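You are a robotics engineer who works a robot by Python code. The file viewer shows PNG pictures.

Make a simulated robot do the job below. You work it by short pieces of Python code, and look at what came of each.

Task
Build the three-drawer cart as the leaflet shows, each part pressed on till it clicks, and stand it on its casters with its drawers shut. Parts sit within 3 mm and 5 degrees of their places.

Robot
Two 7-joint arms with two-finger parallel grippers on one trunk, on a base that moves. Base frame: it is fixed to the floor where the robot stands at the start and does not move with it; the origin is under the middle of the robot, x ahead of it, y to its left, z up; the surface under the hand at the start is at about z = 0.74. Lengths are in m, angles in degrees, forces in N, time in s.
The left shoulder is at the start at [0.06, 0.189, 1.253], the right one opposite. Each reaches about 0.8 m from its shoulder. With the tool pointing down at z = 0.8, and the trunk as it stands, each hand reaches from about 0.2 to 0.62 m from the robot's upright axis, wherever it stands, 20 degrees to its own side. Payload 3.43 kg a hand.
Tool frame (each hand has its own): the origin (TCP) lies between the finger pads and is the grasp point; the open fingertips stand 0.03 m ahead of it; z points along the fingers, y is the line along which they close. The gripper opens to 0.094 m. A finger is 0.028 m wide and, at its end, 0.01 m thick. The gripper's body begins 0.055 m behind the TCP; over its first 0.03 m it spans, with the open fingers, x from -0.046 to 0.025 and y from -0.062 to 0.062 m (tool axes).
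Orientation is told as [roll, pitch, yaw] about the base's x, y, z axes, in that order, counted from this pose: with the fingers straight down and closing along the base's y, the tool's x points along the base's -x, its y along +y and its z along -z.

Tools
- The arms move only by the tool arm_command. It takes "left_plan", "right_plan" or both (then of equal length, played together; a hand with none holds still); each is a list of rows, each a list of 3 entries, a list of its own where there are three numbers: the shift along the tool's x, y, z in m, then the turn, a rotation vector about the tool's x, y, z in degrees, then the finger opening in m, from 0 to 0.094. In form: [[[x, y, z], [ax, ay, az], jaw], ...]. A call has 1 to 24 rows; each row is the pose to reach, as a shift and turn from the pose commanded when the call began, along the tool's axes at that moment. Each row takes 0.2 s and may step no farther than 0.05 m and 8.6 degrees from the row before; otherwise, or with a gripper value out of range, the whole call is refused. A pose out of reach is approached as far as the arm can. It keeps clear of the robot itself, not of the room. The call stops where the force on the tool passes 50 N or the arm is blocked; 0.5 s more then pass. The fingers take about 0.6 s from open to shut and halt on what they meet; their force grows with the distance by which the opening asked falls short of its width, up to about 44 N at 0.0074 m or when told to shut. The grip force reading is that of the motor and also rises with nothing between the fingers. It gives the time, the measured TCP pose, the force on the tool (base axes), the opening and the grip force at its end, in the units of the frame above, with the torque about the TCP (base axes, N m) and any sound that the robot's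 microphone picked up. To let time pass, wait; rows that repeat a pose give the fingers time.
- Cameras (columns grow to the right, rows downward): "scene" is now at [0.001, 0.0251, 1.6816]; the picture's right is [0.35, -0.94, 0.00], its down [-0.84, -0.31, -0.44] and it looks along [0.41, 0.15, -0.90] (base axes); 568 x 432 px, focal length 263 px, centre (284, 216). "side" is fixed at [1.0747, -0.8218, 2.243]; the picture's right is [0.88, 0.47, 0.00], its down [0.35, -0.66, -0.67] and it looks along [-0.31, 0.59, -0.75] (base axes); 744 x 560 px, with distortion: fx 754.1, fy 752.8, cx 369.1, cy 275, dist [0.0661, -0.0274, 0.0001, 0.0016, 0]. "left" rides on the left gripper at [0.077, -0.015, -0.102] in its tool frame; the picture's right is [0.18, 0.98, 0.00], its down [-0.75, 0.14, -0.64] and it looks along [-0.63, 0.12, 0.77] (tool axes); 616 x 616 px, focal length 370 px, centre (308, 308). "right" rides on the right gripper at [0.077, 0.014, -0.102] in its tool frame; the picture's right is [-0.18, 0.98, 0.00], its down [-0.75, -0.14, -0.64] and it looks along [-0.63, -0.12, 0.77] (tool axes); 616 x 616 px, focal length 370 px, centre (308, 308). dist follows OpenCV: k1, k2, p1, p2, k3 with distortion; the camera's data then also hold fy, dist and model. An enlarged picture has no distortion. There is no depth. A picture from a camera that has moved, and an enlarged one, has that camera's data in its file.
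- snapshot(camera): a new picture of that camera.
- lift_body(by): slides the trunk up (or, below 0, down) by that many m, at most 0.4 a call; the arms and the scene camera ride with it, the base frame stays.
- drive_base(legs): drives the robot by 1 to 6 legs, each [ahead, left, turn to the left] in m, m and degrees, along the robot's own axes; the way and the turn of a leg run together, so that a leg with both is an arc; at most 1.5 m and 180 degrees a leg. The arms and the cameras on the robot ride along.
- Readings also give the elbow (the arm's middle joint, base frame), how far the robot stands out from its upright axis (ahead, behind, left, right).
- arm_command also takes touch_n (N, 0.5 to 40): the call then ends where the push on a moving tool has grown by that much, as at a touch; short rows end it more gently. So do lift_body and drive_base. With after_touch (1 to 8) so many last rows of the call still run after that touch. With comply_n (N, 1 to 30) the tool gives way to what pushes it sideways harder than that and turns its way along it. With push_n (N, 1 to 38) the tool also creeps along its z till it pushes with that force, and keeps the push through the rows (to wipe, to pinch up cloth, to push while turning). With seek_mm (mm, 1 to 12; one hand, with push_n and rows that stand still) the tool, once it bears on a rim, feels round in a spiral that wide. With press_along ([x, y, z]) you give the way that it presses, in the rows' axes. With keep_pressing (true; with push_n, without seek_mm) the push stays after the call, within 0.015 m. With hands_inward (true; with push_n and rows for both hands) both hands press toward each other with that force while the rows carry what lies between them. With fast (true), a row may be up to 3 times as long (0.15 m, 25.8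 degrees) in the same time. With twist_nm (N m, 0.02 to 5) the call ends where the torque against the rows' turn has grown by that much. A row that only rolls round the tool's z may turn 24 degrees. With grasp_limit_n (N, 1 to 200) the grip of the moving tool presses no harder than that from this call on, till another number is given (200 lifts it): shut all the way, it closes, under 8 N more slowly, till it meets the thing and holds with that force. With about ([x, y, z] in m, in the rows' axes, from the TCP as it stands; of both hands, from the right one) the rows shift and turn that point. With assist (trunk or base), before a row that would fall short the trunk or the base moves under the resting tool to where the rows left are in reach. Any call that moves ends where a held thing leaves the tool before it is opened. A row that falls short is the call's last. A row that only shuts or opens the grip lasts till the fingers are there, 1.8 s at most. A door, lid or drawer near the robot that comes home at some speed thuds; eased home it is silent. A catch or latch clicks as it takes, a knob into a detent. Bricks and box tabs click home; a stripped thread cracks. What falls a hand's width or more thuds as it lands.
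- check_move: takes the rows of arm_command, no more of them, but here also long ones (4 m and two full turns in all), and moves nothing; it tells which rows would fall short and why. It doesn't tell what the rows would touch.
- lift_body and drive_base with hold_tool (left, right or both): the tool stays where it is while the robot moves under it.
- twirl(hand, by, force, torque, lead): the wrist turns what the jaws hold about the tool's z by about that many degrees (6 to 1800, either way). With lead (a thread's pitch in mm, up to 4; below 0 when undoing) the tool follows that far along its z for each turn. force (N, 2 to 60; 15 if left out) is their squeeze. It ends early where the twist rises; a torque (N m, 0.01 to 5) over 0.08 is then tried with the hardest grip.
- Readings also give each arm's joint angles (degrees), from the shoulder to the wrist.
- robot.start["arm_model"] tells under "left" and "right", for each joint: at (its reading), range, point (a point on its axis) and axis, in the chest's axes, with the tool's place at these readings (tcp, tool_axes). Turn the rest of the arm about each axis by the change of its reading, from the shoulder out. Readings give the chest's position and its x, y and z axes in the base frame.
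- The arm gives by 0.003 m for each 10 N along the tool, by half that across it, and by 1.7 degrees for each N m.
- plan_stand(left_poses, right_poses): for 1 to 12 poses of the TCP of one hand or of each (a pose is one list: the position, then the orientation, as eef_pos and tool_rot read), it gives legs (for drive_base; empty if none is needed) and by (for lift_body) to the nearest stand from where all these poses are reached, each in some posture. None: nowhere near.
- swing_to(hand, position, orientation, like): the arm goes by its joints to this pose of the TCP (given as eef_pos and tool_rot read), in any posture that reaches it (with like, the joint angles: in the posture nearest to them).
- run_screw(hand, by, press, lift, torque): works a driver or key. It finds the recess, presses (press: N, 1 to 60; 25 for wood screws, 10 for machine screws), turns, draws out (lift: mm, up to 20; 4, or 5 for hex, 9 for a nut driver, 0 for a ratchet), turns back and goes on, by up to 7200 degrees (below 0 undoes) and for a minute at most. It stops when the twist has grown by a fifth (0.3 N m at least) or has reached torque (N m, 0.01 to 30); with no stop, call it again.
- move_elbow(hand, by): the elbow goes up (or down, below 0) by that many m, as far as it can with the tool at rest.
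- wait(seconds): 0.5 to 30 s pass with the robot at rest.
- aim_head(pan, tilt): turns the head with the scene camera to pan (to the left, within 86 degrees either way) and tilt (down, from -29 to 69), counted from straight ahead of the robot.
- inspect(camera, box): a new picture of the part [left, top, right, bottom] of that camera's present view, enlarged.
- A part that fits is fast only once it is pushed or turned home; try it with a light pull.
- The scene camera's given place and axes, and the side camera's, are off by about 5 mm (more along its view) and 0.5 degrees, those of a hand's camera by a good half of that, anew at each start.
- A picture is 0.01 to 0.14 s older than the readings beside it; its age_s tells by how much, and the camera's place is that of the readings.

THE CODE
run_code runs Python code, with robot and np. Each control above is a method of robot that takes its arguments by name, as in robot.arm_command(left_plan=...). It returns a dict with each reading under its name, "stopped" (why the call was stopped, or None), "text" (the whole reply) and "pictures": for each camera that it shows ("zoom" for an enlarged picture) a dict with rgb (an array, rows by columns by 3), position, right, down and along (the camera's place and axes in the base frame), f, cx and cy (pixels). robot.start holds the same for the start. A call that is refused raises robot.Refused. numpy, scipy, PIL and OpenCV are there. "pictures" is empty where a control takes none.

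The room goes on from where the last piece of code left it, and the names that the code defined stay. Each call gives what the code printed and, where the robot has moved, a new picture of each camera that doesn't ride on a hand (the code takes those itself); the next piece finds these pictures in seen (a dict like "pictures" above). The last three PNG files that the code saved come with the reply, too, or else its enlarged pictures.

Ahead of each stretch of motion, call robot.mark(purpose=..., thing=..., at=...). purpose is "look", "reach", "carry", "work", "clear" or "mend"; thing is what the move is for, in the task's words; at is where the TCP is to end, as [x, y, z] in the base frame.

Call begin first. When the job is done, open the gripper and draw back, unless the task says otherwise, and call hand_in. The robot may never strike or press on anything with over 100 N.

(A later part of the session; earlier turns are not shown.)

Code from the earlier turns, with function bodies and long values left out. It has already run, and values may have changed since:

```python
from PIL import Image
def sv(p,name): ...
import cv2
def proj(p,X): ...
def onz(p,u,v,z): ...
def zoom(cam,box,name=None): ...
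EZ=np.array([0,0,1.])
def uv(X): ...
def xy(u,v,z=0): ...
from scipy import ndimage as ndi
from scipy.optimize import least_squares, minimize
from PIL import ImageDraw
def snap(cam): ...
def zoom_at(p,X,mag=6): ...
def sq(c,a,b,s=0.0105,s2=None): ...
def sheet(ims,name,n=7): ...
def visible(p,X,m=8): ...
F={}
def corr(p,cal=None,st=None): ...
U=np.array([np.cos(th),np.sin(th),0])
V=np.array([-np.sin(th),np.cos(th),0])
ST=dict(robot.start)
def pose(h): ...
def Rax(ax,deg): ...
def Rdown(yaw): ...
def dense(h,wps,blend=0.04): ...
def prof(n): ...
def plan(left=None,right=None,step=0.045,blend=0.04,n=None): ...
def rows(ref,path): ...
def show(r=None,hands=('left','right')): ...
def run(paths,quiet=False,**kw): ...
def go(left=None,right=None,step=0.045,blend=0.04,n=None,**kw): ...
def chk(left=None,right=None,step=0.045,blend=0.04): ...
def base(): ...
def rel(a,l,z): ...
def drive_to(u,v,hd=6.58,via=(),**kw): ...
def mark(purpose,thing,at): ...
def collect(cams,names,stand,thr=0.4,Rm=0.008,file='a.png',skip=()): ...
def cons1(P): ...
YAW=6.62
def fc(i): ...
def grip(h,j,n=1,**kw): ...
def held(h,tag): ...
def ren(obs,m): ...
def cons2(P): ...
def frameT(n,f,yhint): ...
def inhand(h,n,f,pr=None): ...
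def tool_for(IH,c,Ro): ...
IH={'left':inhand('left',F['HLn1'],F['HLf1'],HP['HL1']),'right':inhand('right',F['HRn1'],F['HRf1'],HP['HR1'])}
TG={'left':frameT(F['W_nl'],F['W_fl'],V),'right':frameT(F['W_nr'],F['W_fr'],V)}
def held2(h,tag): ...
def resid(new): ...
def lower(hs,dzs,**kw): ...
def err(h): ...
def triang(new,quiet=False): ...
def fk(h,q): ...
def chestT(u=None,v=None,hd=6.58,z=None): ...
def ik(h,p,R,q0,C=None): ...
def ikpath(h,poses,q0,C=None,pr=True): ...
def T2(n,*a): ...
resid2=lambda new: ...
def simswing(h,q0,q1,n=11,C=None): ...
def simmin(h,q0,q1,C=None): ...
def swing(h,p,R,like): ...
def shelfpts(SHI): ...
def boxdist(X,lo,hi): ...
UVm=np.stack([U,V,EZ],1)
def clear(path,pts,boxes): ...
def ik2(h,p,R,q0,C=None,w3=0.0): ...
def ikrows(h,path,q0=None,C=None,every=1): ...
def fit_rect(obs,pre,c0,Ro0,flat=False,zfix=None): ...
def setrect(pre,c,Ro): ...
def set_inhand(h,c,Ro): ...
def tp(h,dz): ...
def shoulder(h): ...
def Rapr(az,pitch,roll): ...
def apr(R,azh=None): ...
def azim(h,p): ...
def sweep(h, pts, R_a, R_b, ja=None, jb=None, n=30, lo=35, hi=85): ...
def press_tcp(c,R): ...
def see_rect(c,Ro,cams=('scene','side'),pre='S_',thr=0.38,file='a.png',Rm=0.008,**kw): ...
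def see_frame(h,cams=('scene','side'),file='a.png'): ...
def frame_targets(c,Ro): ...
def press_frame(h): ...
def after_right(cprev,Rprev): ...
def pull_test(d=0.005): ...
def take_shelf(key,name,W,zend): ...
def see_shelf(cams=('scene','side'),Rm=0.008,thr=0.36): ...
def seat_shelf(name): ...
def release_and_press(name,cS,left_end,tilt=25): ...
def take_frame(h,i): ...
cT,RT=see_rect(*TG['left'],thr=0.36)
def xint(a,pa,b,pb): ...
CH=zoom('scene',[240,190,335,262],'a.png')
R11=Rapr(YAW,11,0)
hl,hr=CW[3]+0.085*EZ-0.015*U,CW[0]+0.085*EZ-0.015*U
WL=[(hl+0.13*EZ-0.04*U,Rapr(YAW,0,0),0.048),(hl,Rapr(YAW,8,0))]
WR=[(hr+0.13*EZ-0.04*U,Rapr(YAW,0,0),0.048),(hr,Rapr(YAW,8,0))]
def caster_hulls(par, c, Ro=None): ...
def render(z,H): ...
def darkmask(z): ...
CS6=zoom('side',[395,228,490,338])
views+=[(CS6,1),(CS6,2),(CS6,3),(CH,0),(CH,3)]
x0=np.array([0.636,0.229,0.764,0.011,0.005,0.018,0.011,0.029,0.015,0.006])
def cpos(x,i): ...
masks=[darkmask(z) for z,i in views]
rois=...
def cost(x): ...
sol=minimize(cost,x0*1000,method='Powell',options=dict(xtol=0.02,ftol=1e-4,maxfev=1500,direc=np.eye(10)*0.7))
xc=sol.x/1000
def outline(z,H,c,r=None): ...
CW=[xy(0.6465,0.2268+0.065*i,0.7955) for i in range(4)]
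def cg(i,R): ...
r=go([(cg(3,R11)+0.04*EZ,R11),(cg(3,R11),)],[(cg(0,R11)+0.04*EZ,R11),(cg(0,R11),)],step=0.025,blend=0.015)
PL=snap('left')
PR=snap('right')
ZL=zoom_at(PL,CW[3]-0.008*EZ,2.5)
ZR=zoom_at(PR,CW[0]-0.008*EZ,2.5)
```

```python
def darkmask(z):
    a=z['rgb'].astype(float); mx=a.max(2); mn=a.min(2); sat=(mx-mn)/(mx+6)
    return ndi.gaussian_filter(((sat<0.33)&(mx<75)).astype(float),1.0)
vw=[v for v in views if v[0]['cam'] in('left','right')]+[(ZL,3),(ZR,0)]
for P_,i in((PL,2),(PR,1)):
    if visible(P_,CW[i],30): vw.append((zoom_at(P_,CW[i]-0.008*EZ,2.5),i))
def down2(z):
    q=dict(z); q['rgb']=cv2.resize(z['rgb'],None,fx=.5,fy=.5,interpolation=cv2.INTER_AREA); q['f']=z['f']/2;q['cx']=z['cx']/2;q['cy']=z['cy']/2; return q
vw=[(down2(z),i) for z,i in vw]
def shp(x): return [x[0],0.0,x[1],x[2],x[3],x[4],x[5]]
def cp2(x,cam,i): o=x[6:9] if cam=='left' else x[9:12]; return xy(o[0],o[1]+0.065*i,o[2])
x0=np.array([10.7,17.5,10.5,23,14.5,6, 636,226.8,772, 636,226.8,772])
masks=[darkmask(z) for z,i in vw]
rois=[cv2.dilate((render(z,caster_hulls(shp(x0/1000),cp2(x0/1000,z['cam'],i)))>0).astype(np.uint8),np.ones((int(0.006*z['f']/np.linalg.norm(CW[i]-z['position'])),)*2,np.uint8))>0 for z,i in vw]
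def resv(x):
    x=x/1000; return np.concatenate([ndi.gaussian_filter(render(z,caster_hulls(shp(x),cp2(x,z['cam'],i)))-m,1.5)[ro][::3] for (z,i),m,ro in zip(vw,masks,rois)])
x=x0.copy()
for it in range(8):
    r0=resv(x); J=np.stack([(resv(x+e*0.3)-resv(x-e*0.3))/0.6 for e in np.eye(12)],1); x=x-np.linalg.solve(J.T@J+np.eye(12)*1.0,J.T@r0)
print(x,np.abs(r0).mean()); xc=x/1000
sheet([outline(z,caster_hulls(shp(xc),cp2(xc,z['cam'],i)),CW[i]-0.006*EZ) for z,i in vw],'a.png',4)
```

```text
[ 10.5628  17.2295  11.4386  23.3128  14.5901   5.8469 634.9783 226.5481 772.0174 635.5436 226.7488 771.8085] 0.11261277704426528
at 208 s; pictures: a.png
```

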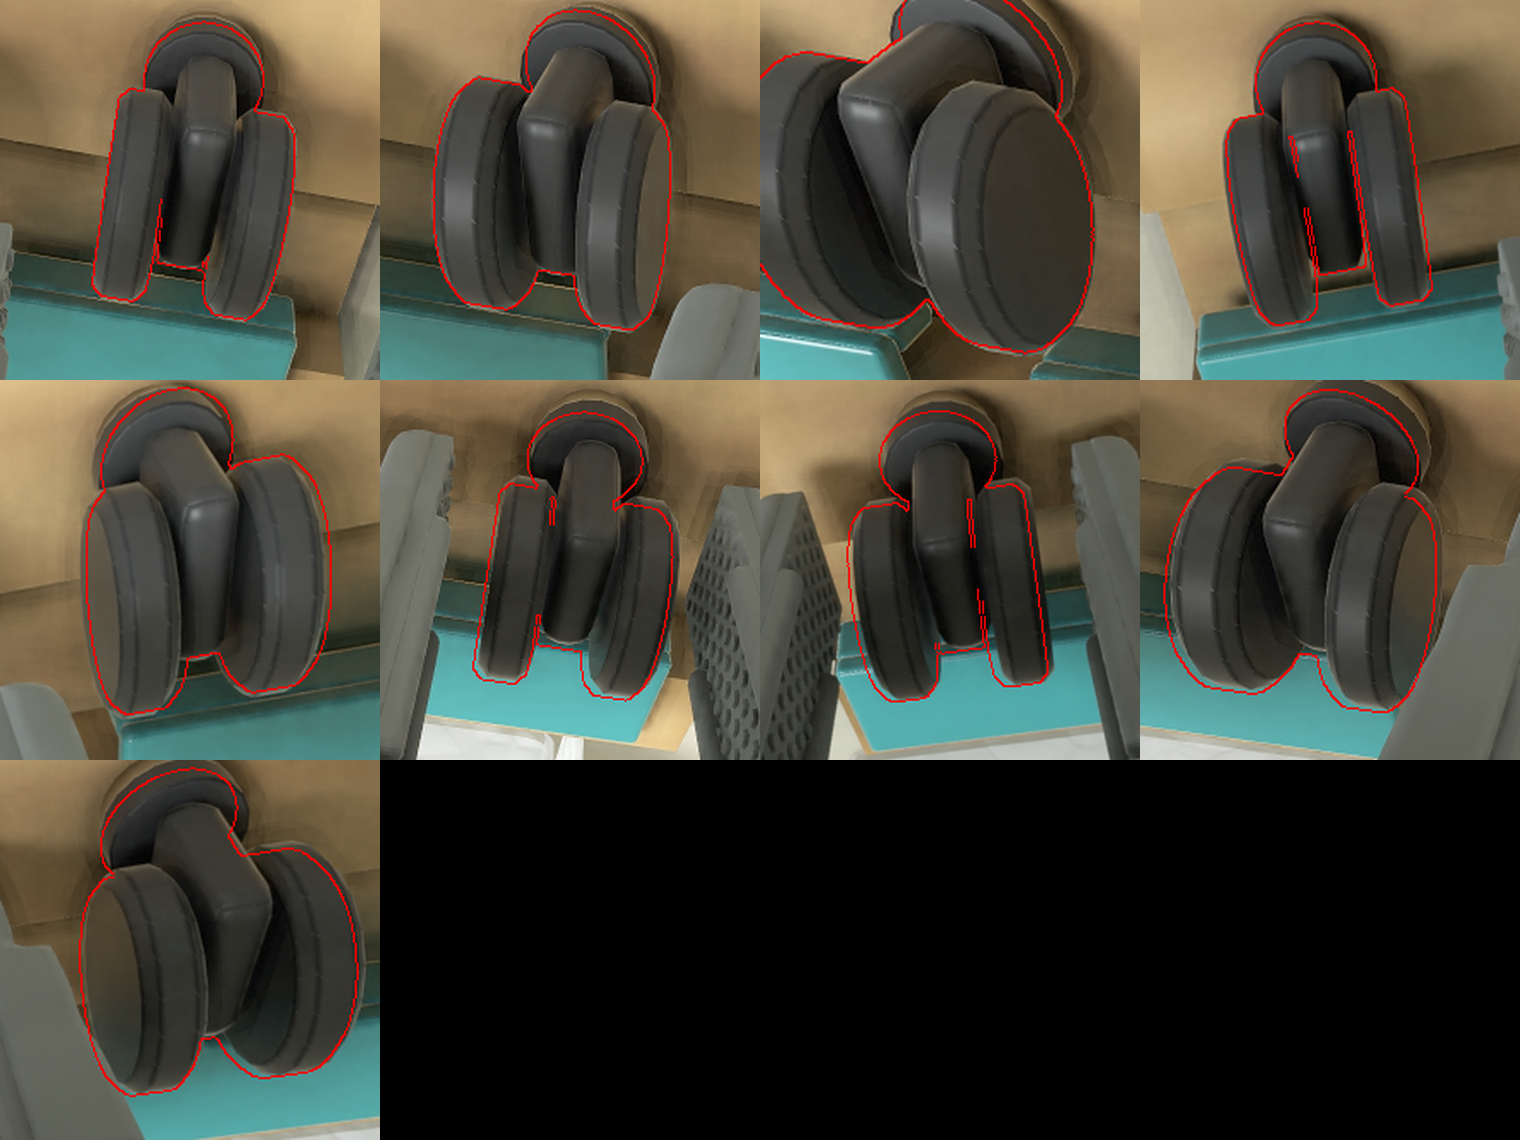

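```python
CSTEM=[xy(0.6363,0.2267+0.065*i,0.767) for i in range(4)]
def take_caster(hs):
    grip(list(hs),0.0)
    for h,i in hs.items():
        assert 0.024<ST[h+'_width']<0.036
        p,R=pose(h); c=R.T@(CSTEM[i]-p); c[1]=0
        x=R.T@U; x[1]=0; x/=np.linalg.norm(x); y=np.array([0,1.,0]); IH[h]=(c,np.stack([x,y,np.cross(x,y)],1)); print(h,c,IH[h][1][:,2])
take_caster({'left':3,'right':0})
setrect('K_',cT,RT)
TG['left']=(F['K_fl'].copy(),RT);TG['right']=(F['K_fr'].copy(),RT)
for zc,ub in((1.353,0.0),(1.353,0.015),(1.413,0.0)):
    C=chestT(ub,-0.25,z=zc); print(zc,ub)
    for h in('left','right'): ikpath(h,[tp(h,0.04),tp(h,0.0)],[-10,45,20,60,0,40,10],C)
mark('carry','casters',tp('left',0)[0])
pl,Rl=pose('left');pr,Rr_=pose('right');hd=base()[1]
WL=[(pl+0.05*EZ,Rl),(rel(0.47,0.11,1.05),Rapr(hd,3,0)),(rel(0.47,0.115,1.24),Rapr(hd,11,0))]
WR=[(pr+0.05*EZ,Rr_),(rel(0.47,-0.11,1.05),Rapr(hd,3,0)),(rel(0.47,-0.115,1.24),Rapr(hd,11,0))]
rc=chk(WL,WR,blend=0.025); assert 'every row' in rc['text']
r=go(WL,WR,blend=0.025)
PL=snap('left');PR=snap('right')
ims=[]
for h,P_ in(('left',PL),('right',PR)):
    p,R=pose(h); c=p+R@IH[h][0]; Ro=R@IH[h][1]; z=zoom_at(P_,c+0.015*Ro[:,2],2.5)
    ims.append(outline(z,caster_hulls([.0107,.005,.0173,.0102,.0285,.0146,.0058],c,Ro),c+0.015*Ro[:,2]))
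sheet(ims,'a.png')
```

```text
L uv [0.6406 0.4231 0.8082] rot [ -0.4 -10.7   6.8] F [-0.4, 0.4, 1.0] T [-0.02, 0.0, 0.04] w 0.0308 g 44.1 q [-12. 100.   9.  49. -10.  11.  21.]
R uv [0.6432 0.2266 0.8061] rot [ -0.2 -11.    6.8] F [0.0, 0.0, 0.3] T [-0.01, 0.01, 0.0] w 0.031 g 44.3 q [-12.  96.  23.  36. -10.  15.  22.]
  t 208.5 stopped: None | left joints allow a turn about the tool's z of: [190.0, -150.0] | right joints allow a turn about the tool's z of: [150.0, -200.0]
left [0.0119 0.     0.0397] [-0.1857  0.     -0.9826]
right [0.0142 0.     0.0371] [-0.1908  0.     -0.9816]
1.353 0.0
[-9. 43. 23. 49. -2. 54. 10.] 0.0
[-9. 46. 26. 48. -2. 50. 10.] 0.0
[-7. 43. 23. 50. -2. 53.  8.] 0.0
[-7. 45. 26. 49. -2. 48.  8.] 0.0
1.353 0.015
[-9. 40. 24. 55. -2. 51. 10.] 0.0
[-9. 42. 27. 54. -2. 46. 11.] 0.0
[-7. 39. 24. 56. -2. 49.  9.] 0.0
[-7. 42. 27. 56. -2. 45.  9.] 0.0
1.413 0.0
[-9. 49. 24. 50. -2. 47. 10.] 0.0
[-9. 53. 26. 47. -2. 43. 10.] 0.0
[-7. 48. 24. 51. -2. 45.  9.] 0.0
[-7. 52. 26. 48. -2. 42.  9.] 0.0
12 rows: every row is in reach
L uv [0.5902 0.4376 1.2408] rot [  0.  -11.    7.2] F [-0.5, -0.8, 0.6] T [-0.03, -0.03, -0.01] w 0.0308 g 43.5 q [-12.  21.  12. 106.  -4.  30.  16.]
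R uv [0.5902 0.2079 1.2418] rot [  0.  -10.9   7.5] F [-1.2, 0.2, 0.1] T [0.0, 0.0, -0.01] w 0.031 g 43.8 q [-11.  10.  31.  94.  -4.  33.  14.]
  t 211.9 stopped: None | left joints allow a turn about the tool's z of: [190.0, -150.0] | right joints allow a turn about the tool's z of: [150.0, -180.0]
at 212 s; pictures: scene, side, a.png
```

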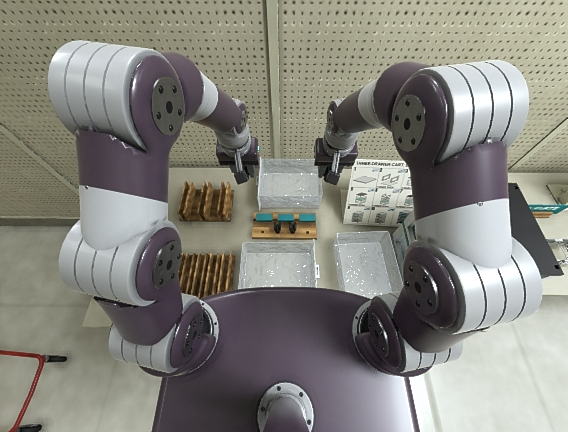

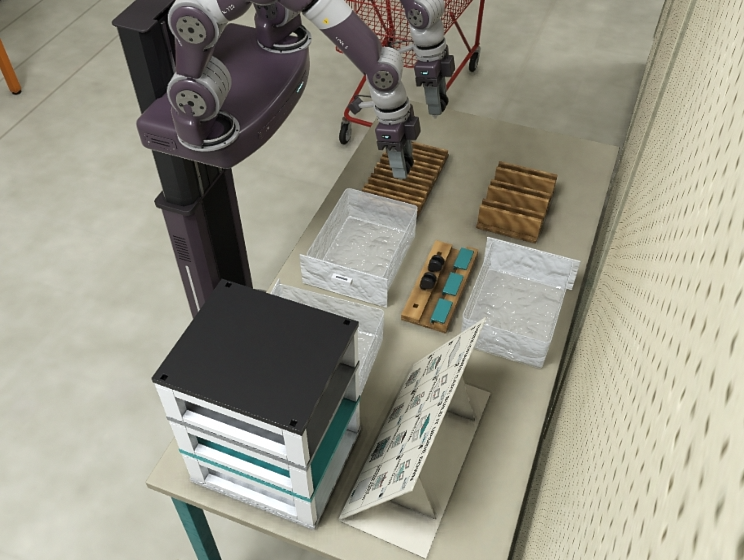

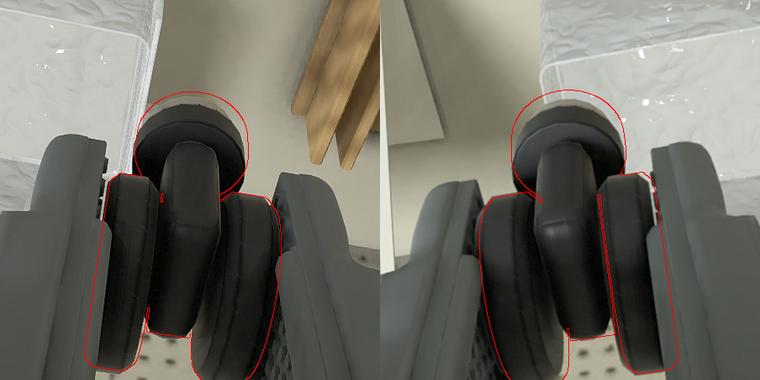

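```python
ims=[outline(z,caster_hulls([.0107,.005,.0173,.0102,.0285,.0146,.0058],CSTEM[i]),CSTEM[i]+0.015*EZ) for z,i in((ZL,3),(ZR,0))]
sheet(ims,'b.png')
F['C0']=CSTEM[0].copy();F['C3']=CSTEM[3].copy()
new=collect(['side','scene','left','right'],['C0','C3'],0,thr=0.25,Rm=0.006); A=triang(new)
zoom('side',[395,228,490,338],'c.png');
```

```text
C0 [0.6357 0.2279 0.761 ] ['side', 'scene', 'right'] [0.9 0.6 1.5]
C3 [0.6348 0.423  0.7628] ['side', 'scene', 'left'] [0.2 0.5 0.7]
at 212 s; pictures: b.png, a.png, c.png
```

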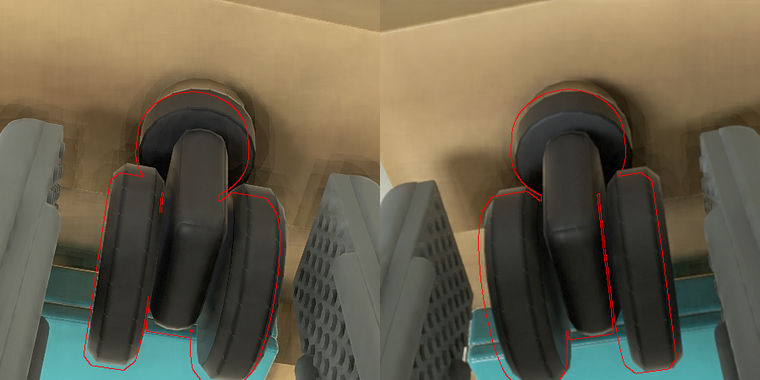

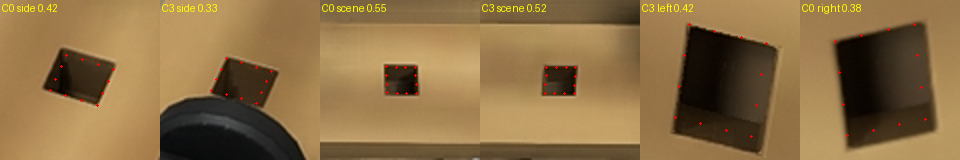

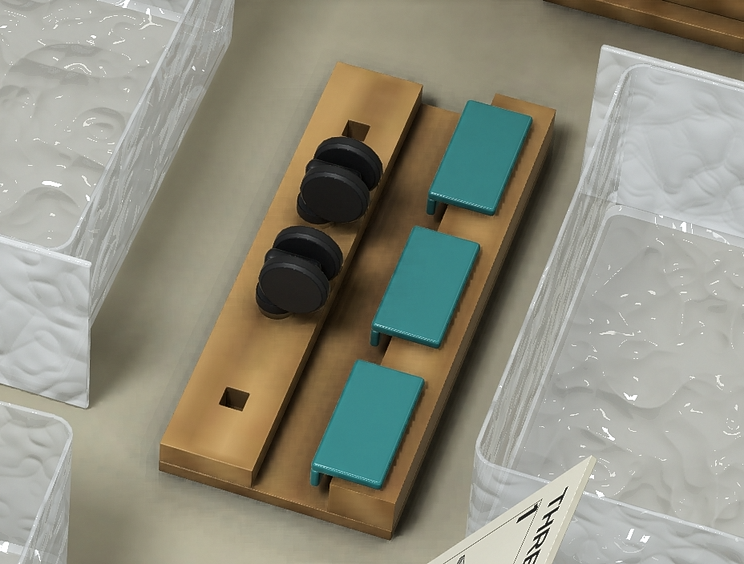

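```python
CSH=[.0106,.0095,.0173,.0105,.0328,.0147,.0058]
CSTEM=[xy(0.6355,0.2278+0.065*i,0.762) for i in range(4)]
ims=[outline(z,caster_hulls(CSH,CSTEM[i]),CSTEM[i]+0.02*EZ) for z,i in((ZL,3),(ZR,0))]
for h in('left','right'): c,Ro=IH[h]; IH[h]=(c-0.005*Ro[:,2]-0.0008*Ro[:,0],Ro)
def fit_caster_inhand(h):
    P_=snap(h); p,R=pose(h); c0,Ro0=IH[h]; c=p+R@c0; Ro=R@Ro0; z=zoom_at(P_,c+0.02*Ro[:,2],2.5)
    g=np.log(z['rgb'].astype(float).mean(2)+10); gx=ndi.gaussian_filter(g,1.2,order=(0,1)); gy=ndi.gaussian_filter(g,1.2,order=(1,0)); q=corr(z)
    # near and far rims of the wheels, against the background
    def score(dx,dy):
        m=ndi.gaussian_filter(render(z,caster_hulls(CSH,c+Ro[:,0]*dx+Ro[:,1]*dy,Ro)[1:3]),1.0); my,mx=np.gradient(m)
        return -(np.clip(mx*gx+my*gy,-0.05,0)).sum()
    best=max(((score(dx,dy),dx,dy) for dx in np.arange(-.004,.0041,.0004) for dy in(-.0005,0,.0005)))
    print(h,'dx,dy mm',np.round(np.array(best[1:])*1000,1)); IH[h]=(c0+Ro0[:,0]*best[1],Ro0)
    return outline(z,caster_hulls(CSH,c+Ro[:,0]*best[1]+Ro[:,1]*best[2],Ro),c+0.02*Ro[:,2])
ims+=[fit_caster_inhand('left'),fit_caster_inhand('right')]
sheet(ims,'a.png',4); print(IH['left'][0],IH['right'][0])
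```

```text
left dx,dy mm [1.2 0. ]
right dx,dy mm [ 1.2 -0.5]
[0.0124 0.     0.0447] [0.0148 0.     0.042 ]
at 212 s; pictures: a.png
```

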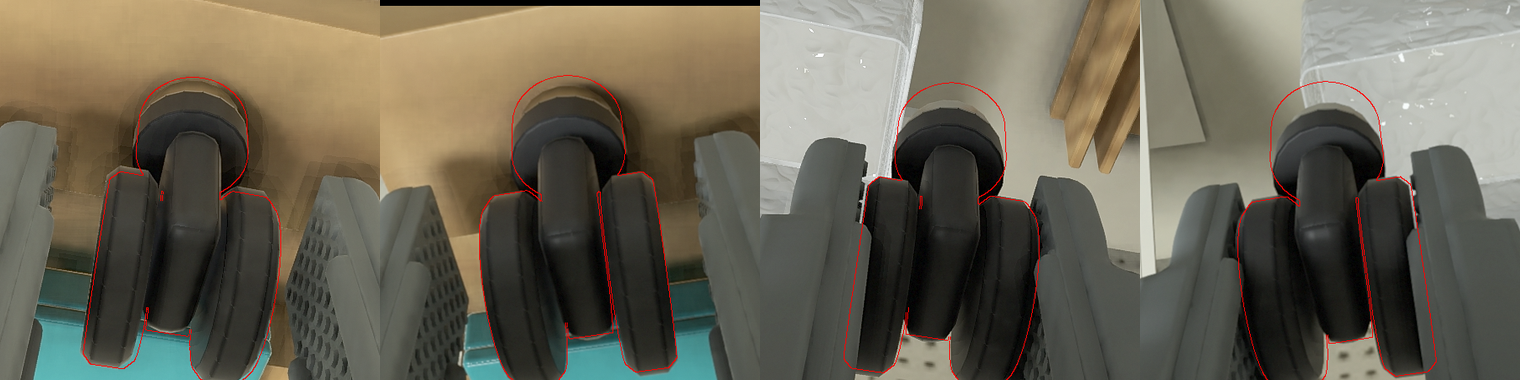

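```python
def same_crop(z):
    s=z['f']/370; l=308-z['cx']/s; t=308-z['cy']/s; w=616/s
    return zoom(z['cam'],[round(l),round(t),round(l+w),round(t+w)])
def br(z): return Image.fromarray(np.clip(z['rgb'].astype(float)**0.7*5.3,0,255).astype(np.uint8))
sheet([br(ZL),br(same_crop(ZL)),br(ZR),br(same_crop(ZR))],'a.png',2)
```

```text
at 212 s; pictures: a.png
```

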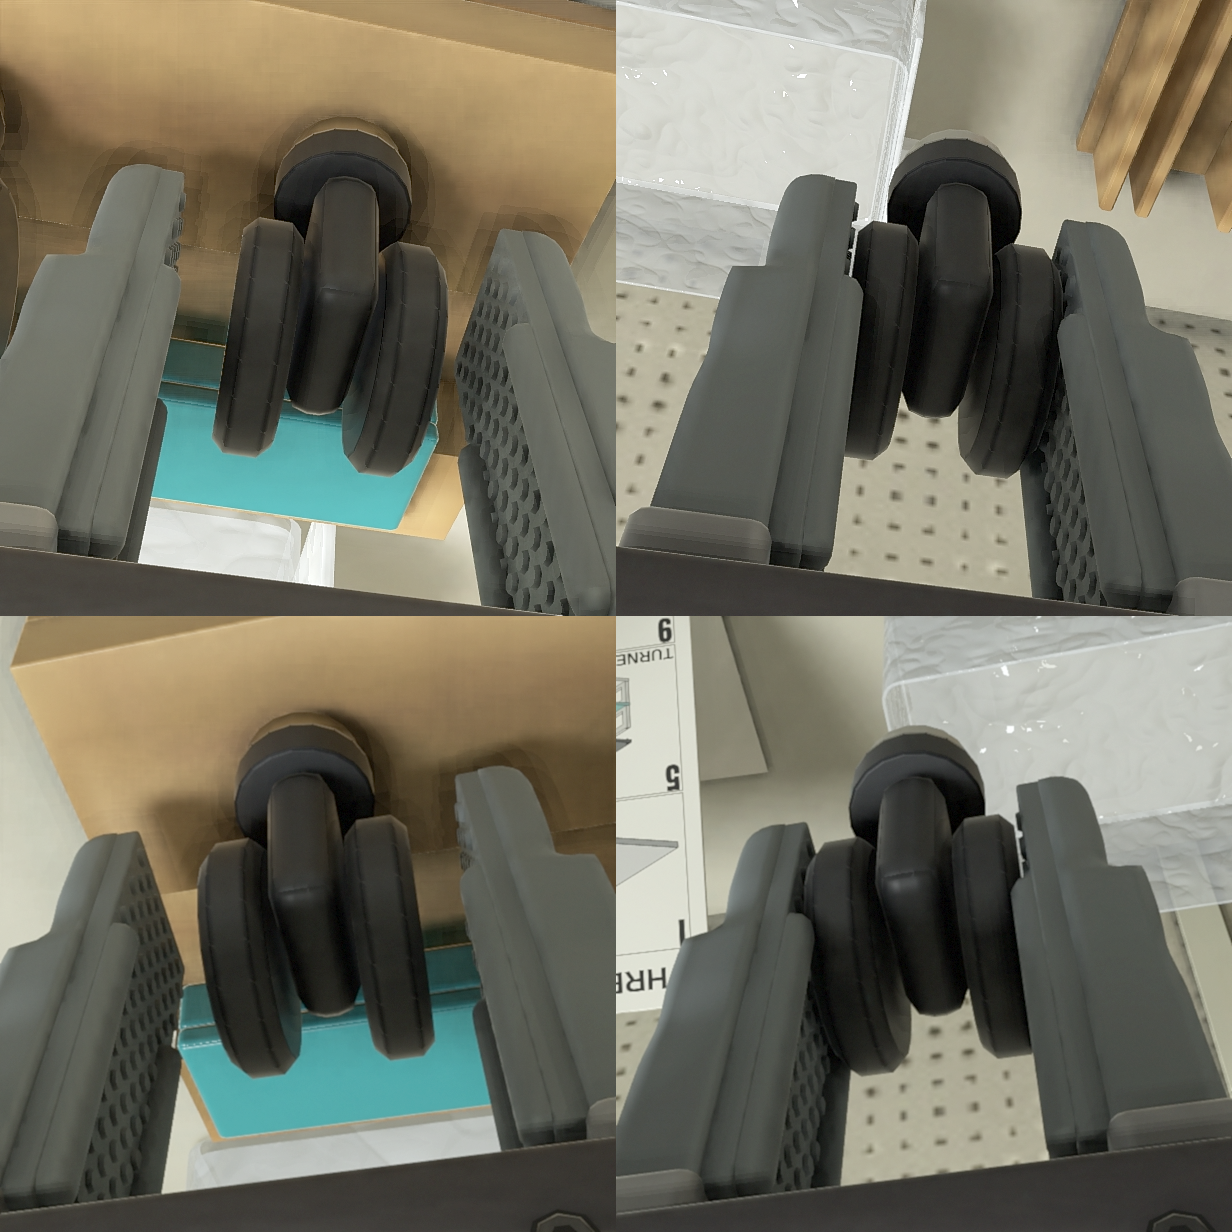

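```python
for h in('left','right'): c,Ro=IH[h]; IH[h]=(c-0.0003*Ro[:,0],Ro)
mark('carry','casters',tp('left',0)[0])
drive_to(0.012,-0.25)
def axes(n): return (U,EZ) if n[:2] in('G_','T_') or n[:3] in('K_t',) else (U,V)
cK,RK=see_rect(cT,RT,cams=('scene','side','left','right'),pre='K_',flat=True,thr=0.45)
setrect('K_',cK,RK)
TG['left']=(F['K_fl'].copy(),RK);TG['right']=(F['K_fr'].copy(),RK)
WL=[(tp('left',0.045)[0]-0.02*U,tp('left',0)[1]),tp('left',0.022)];WR=[(tp('right',0.045)[0]-0.02*U,tp('right',0)[1]),tp('right',0.022)]
rc=chk(WL,WR,blend=0.02)
```

```text
legs [[-0.114 -0.567 -0.72 ]] -> base uv [ 0.0155 -0.2305  0.    ] 7.6
L uv [ 0.483  -0.1109  1.2409] rot [ -0.2 -11.1   7.5] F [-0.4, 0.0, -1.0] T [-0.02, 0.01, 0.02] w 0.0308 g 43.8 q [-12.  21.  12. 106.  -4.  30.  16.]
R uv [ 0.4838 -0.3394  1.2416] rot [ -0.1 -11.    7.6] F [-1.0, -0.2, -0.3] T [-0.02, -0.01, 0.01] w 0.031 g 43.9 q [-11.  10.  31.  94.  -4.  33.  14.]
  t 215.2 stopped: None | 
K_fl [ 0.6137 -0.1474  1.1327] ['scene', 'side', 'right'] [0.5 0.2 0.4]
K_nr [ 0.3627 -0.3759  1.1328] ['scene', 'side'] [0.3 0.3]
K_ centre [ 0.4882 -0.2616  1.1327] rot [ 0.    0.   -0.35] n 8 max res mm 0.63
6 rows: every row is in reach
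at 215 s; pictures: scene, side, a.png
```

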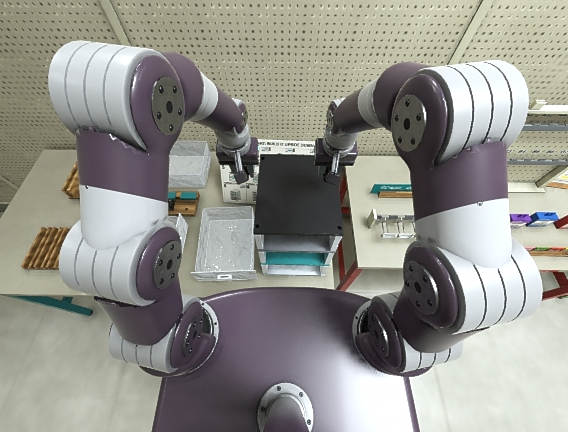

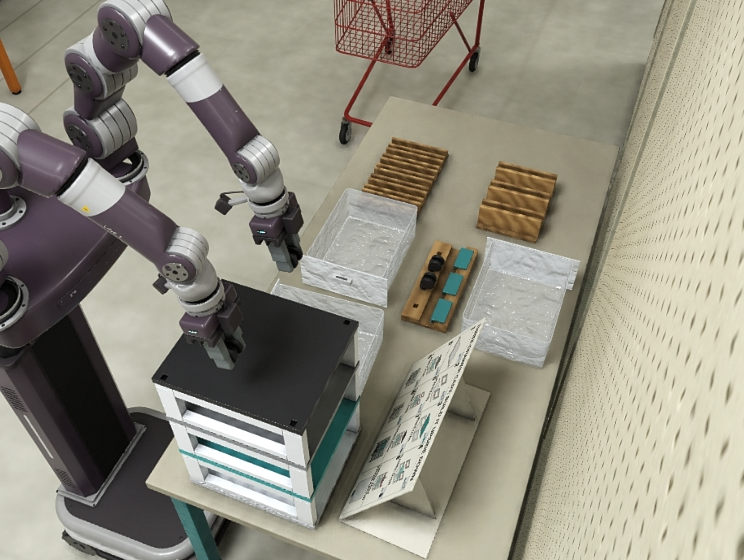

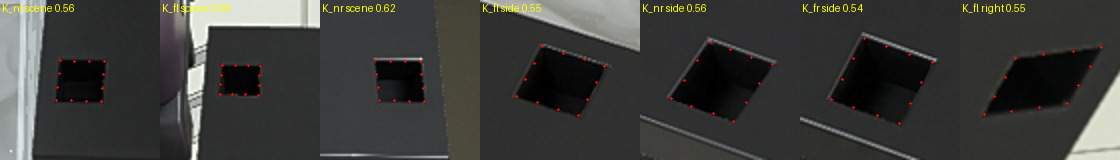

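```python
WL=[(tp('left',0.05)[0]-0.03*U,tp('left',0)[1]),tp('left',0.03)];WR=[(tp('right',0.05)[0]-0.03*U,tp('right',0)[1]),tp('right',0.03)]
r=go(WL,WR,step=0.035,blend=0.02); assert not r['stopped']
err('left');err('right')
def check_socket(h,n):
    P_=snap(h); p,R=pose(h); c=p+R@IH[h][0]; Ro=R@IH[h][1]
    new=collect([h],[n],0,thr=0.3,Rm=0.004,file='c.png'); d=None
    if new: d=onz(corr(new[0]['pic']),*new[0]['px'],F[n][2])-F[n]; print(h,n,'socket seen - expected mm',np.round(uv(d)*1000,1),round(new[0]['score'],2))
    z=zoom_at(P_,c-0.01*Ro[:,2],3); a=br(z); dr=ImageDraw.Draw(a)
    for s_ in sq(F[n],U,V):
        A,B=proj(corr(z),list(s_)); dr.line([tuple(A),tuple(B)],fill=(255,0,0))
    return d,a
dl,a1=check_socket('left','K_fl');dr_,a2=check_socket('right','K_fr');sheet([a1,a2],'a.png')
zoom('side',[250,340,370,440],'b.png');
```

```text
L uv [ 0.6189 -0.1523  1.2088] rot [  0.2 -10.9   6.5] F [-0.4, -0.4, -1.4] T [0.02, 0.02, 0.0] w 0.0308 g 44.2 q [-13.  51.   3.  69.  -3.  47.  14.]
R uv [ 0.6183 -0.381   1.2072] rot [  0.3 -11.    6.2] F [-0.2, -0.6, -1.2] T [-0.05, -0.03, 0.0] w 0.031 g 44.2 q [-3. 40. 20. 64. -1. 45.  5.]
  t 217.2 stopped: None | left joints allow a turn about the tool's z of: [180.0, -150.0] | right joints allow a turn about the tool's z of: [160.0, -170.0]
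left err mm [ 0.8 -4.9 29.9] deg [ 0.2  -0.2   0.31]
right err mm [-1.  -3.6 30.4] deg [ 0.29 -0.    0.03]
left K_fl socket seen - expected mm [-0.2  0.4  0. ] 0.51
right K_fr socket seen - expected mm [ 1.3 -0.6  0. ] 0.49
at 217 s; pictures: scene, side, c.png, a.png, b.png
```

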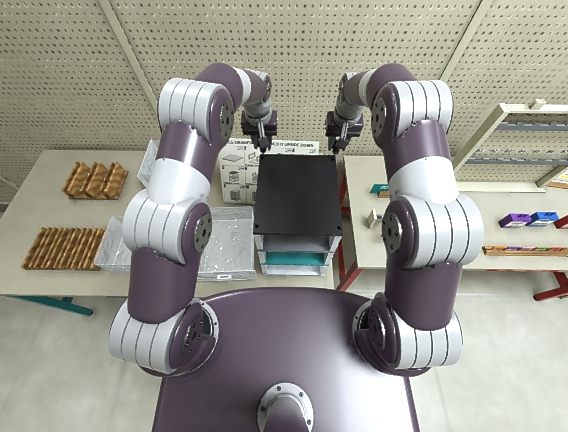

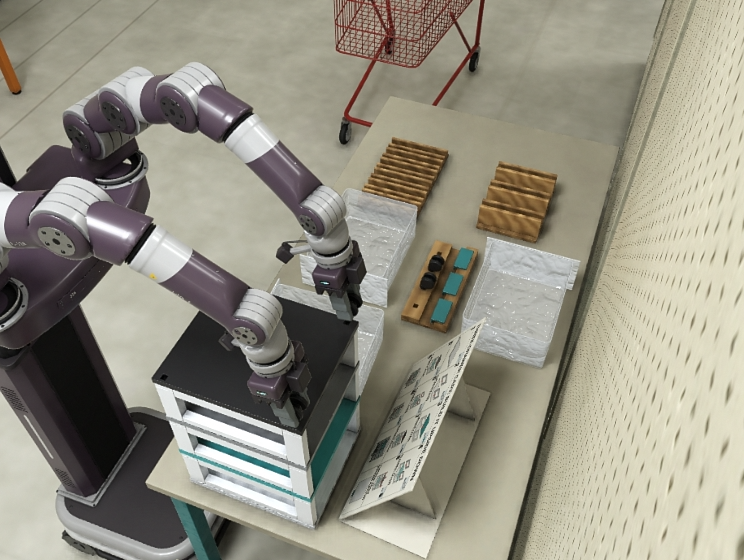

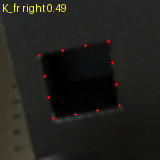

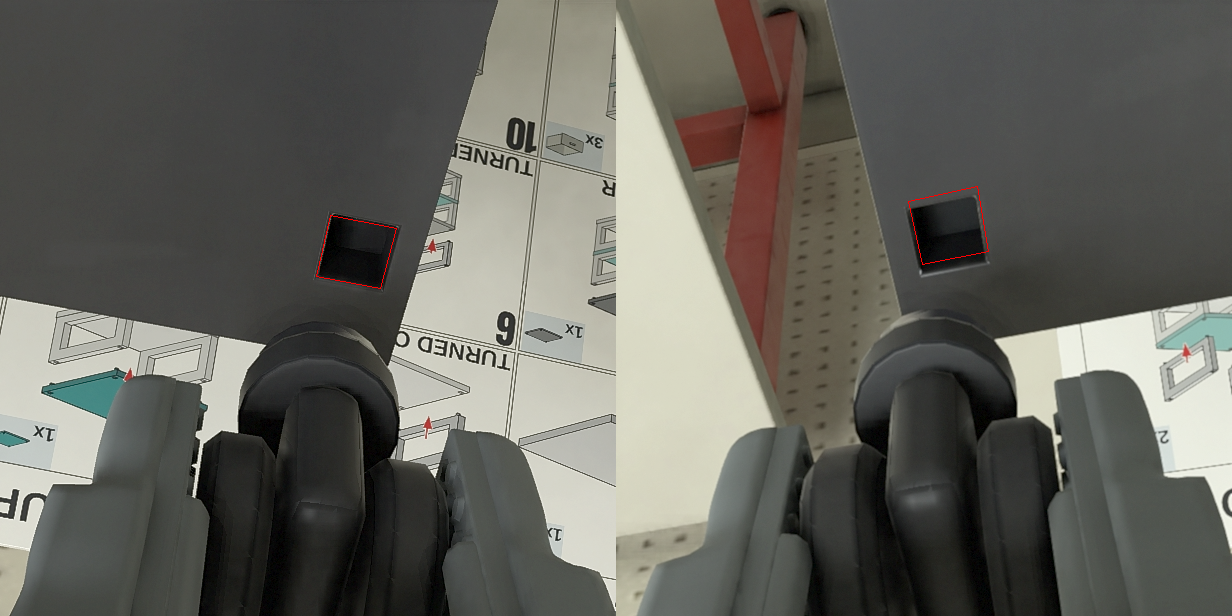

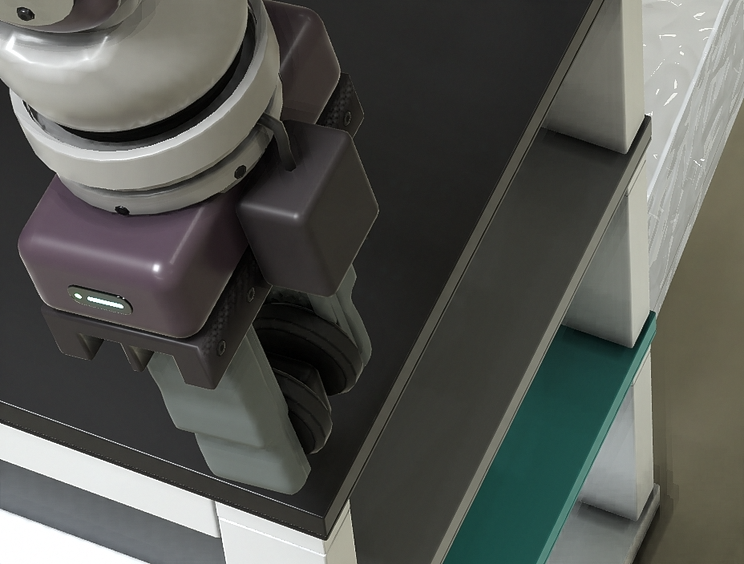

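```python
TG['left']=(F['K_fl']+0.7*dl,RK);TG['right']=(F['K_fr']+0.7*dr_,RK)
r=lower(['left','right'],[0.023,0.018]); err('left');e,a=err('right')
def press_caster(h):
    e,a=err(h); assert np.abs(e[:2]).max()<3
    mark('work','caster',tp(h,0)[0])
    r=lower([h],[0.014,0.010,0.006,0.002,-0.002,-0.006,-0.010],touch_n=17); err(h); return r
r=press_caster('right')
zoom('side',[250,340,370,440],'b.png');
```

```text
L uv [ 0.6183 -0.146   1.1966] rot [  0.3 -10.3   6. ] F [0.7, -0.2, 0.3] T [-0.01, 0.02, 0.03] w 0.0308 g 44.1 q [-13.  51.   4.  69.  -3.  46.  13.]
R uv [ 0.6213 -0.3794  1.1947] rot [ -0.2 -10.9   6.3] F [0.9, -0.4, -0.5] T [-0.03, 0.01, 0.01] w 0.031 g 44.4 q [-4. 41. 21. 63. -2. 44.  6.]
  t 218.1 stopped: None | left joints allow a turn about the tool's z of: [180.0, -160.0] | right joints allow a turn about the tool's z of: [160.0, -170.0]
left err mm [ 0.4  1.1 17.7] deg [ 0.3   0.4  -0.18]
right err mm [ 1.1 -1.6 17.9] deg [-0.2   0.1   0.03]
right err mm [ 1.1 -1.6 17.9] deg [-0.2   0.1   0.03]
R uv [ 0.6247 -0.3758  1.1883] rot [ -0.4 -11.9   6.4] F [-0.1, -0.3, 1.9] T [-0.01, -0.01, 0.0] w 0.031 g 43.9 q [-4. 42. 21. 63. -2. 42.  7.]
  t 219.7 stopped: stopped in row 6 (right hand): the force on the tool changed by as much as was asked; the commanded pose now lies on the row's line, as far along as the tool got | right joints allow a turn about the tool's z of: [160.0, -170.0] | stopped in row 6 (right hand): the force on the tool changed by as much as was asked; the commanded pose now lies on the row's line, as far along as the tool got
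right err mm [ 4.5  2.  11.5] deg [-0.4  -0.9   0.09]
at 220 s; pictures: scene, side, b.png
```

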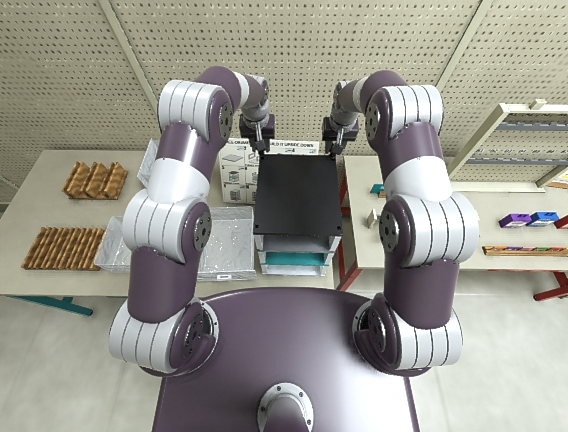

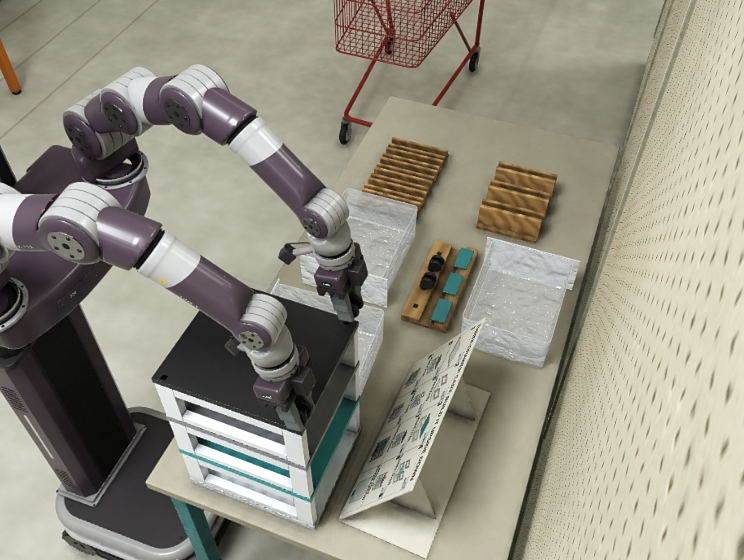

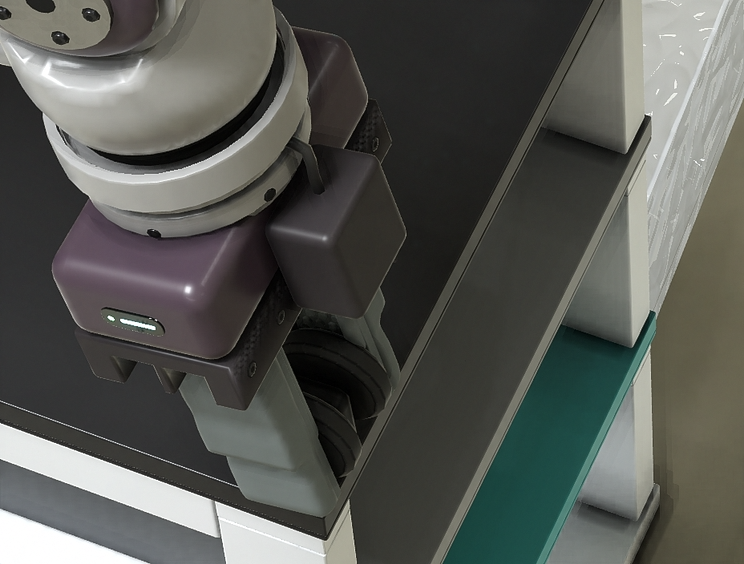

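```python
mark('mend','caster',tp('right',0)[0])
r=lower(['right'],[0.0135,0.013]); err('right')
d,a=check_socket('right','K_fr'); a.save('a.png')
```

```text
R uv [ 0.6173 -0.3769  1.188 ] rot [  0.2 -10.8   6.3] F [0.3, -0.4, -0.6] T [-0.02, -0.01, 0.0] w 0.031 g 44.1 q [-4. 41. 21. 64. -1. 43.  6.]
  t 220.6 stopped: None | right joints allow a turn about the tool's z of: [160.0, -170.0]
right err mm [-2.9  0.9 11.2] deg [0.2  0.2  0.11]
right K_fr socket seen - expected mm [-0.2 -2.3  0. ] 0.36
at 221 s; pictures: scene, side, c.png, a.png
```

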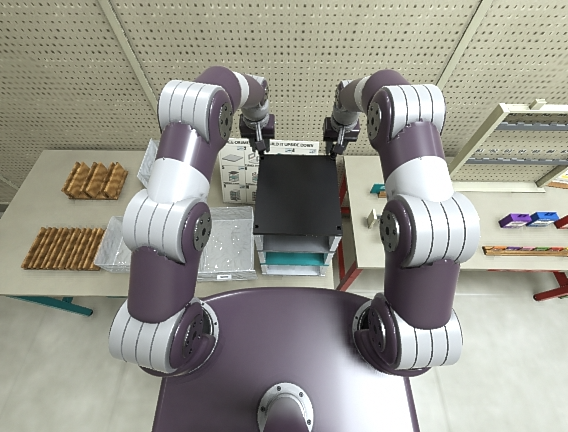

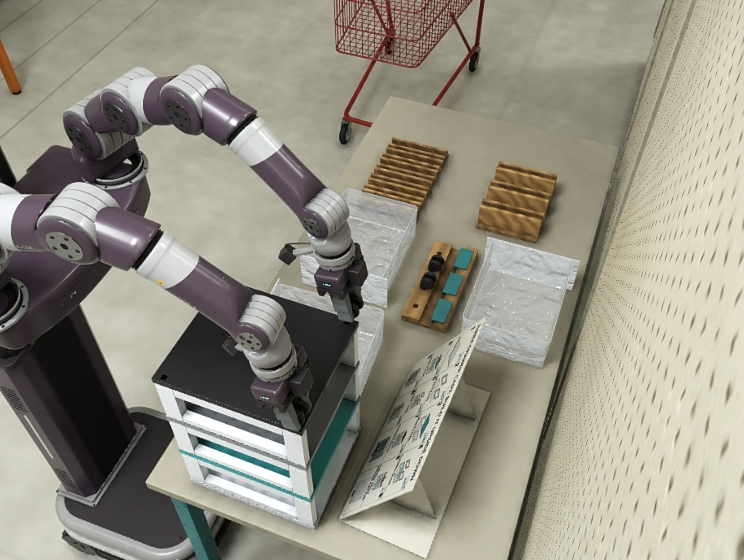

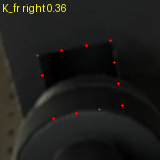

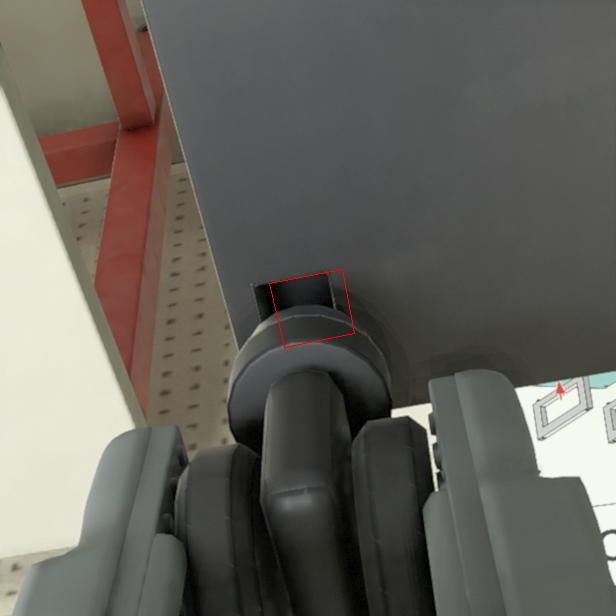

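```python
TG['right']=(F['K_fr']+d,RK); err('right')
mark('work','caster',tp('right',0)[0])
r=lower(['right'],[0.012,0.009,0.005,0.001,-0.003,-0.007,-0.011],touch_n=17); err('right')
z=same_crop(ZR); br(z).save('a.png')
```

```text
right err mm [-1.8  2.8 11.2] deg [0.2  0.2  0.11]
R uv [ 0.6223 -0.3787  1.1874] rot [ -0.5 -11.7   6.6] F [0.0, 0.5, 2.6] T [-0.02, -0.02, 0.03] w 0.031 g 44.1 q [-4. 41. 21. 64. -2. 42.  7.]
  t 222.3 stopped: stopped in row 6 (right hand): the force on the tool changed by as much as was asked; the commanded pose now lies on the row's line, as far along as the tool got | right joints allow a turn about the tool's z of: [160.0, -170.0] | stopped in row 6 (right hand): the force on the tool changed by as much as was asked; the commanded pose now lies on the row's line, as far along as the tool got
right err mm [ 3.2  1.  10.6] deg [-0.49 -0.7   0.27]
at 222 s; pictures: scene, side, a.png
```

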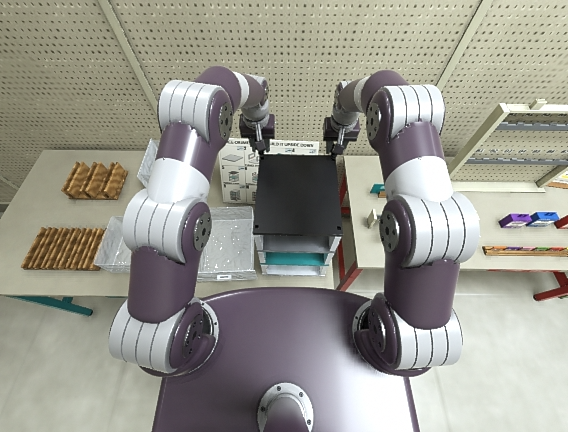

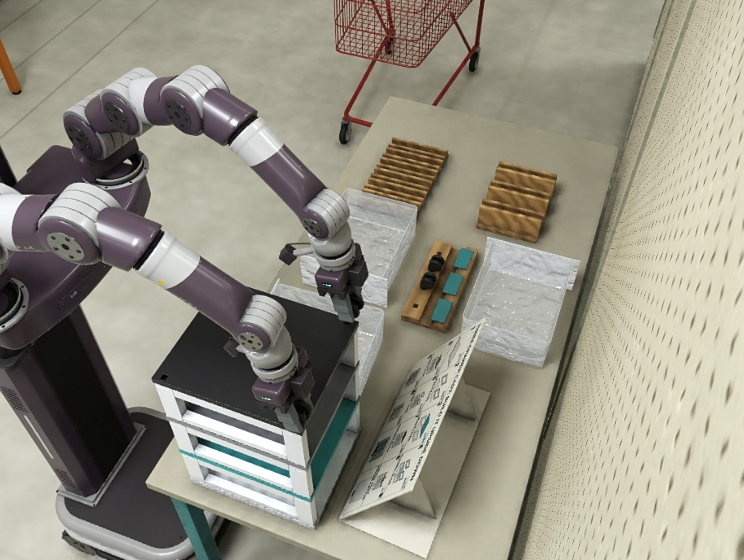

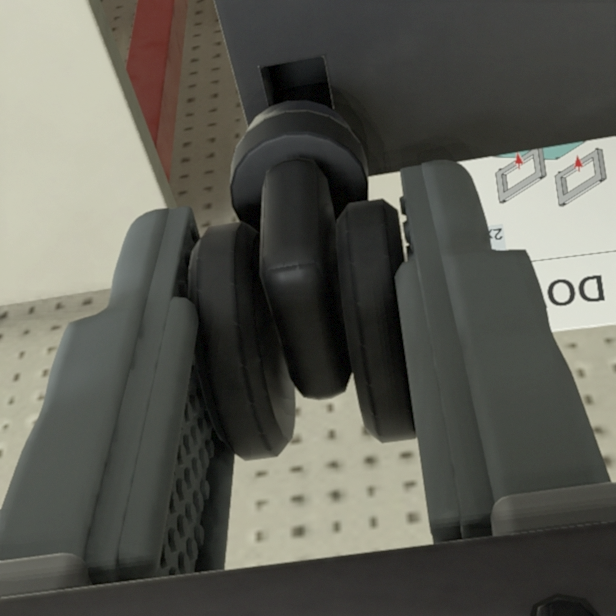

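```python
zc_=zoom('right',[245,115,365,235]);zc_['cam']='right'; a=np.clip((zc_['rgb'].astype(float)/110)**0.8*255,0,255).astype(np.uint8); Image.fromarray(a).resize((1232,1232),Image.BICUBIC).save('a.png')
zl_=zoom('left',[255,105,375,225]);zl_['cam']='left'; a=np.clip((zl_['rgb'].astype(float)/110)**0.8*255,0,255).astype(np.uint8); Image.fromarray(a).resize((1232,1232),Image.BICUBIC).save('b.png')
hz=zoom('scene',[290,115,385,187],'c.png')
```

```text
at 222 s; pictures: a.png, b.png, c.png
```

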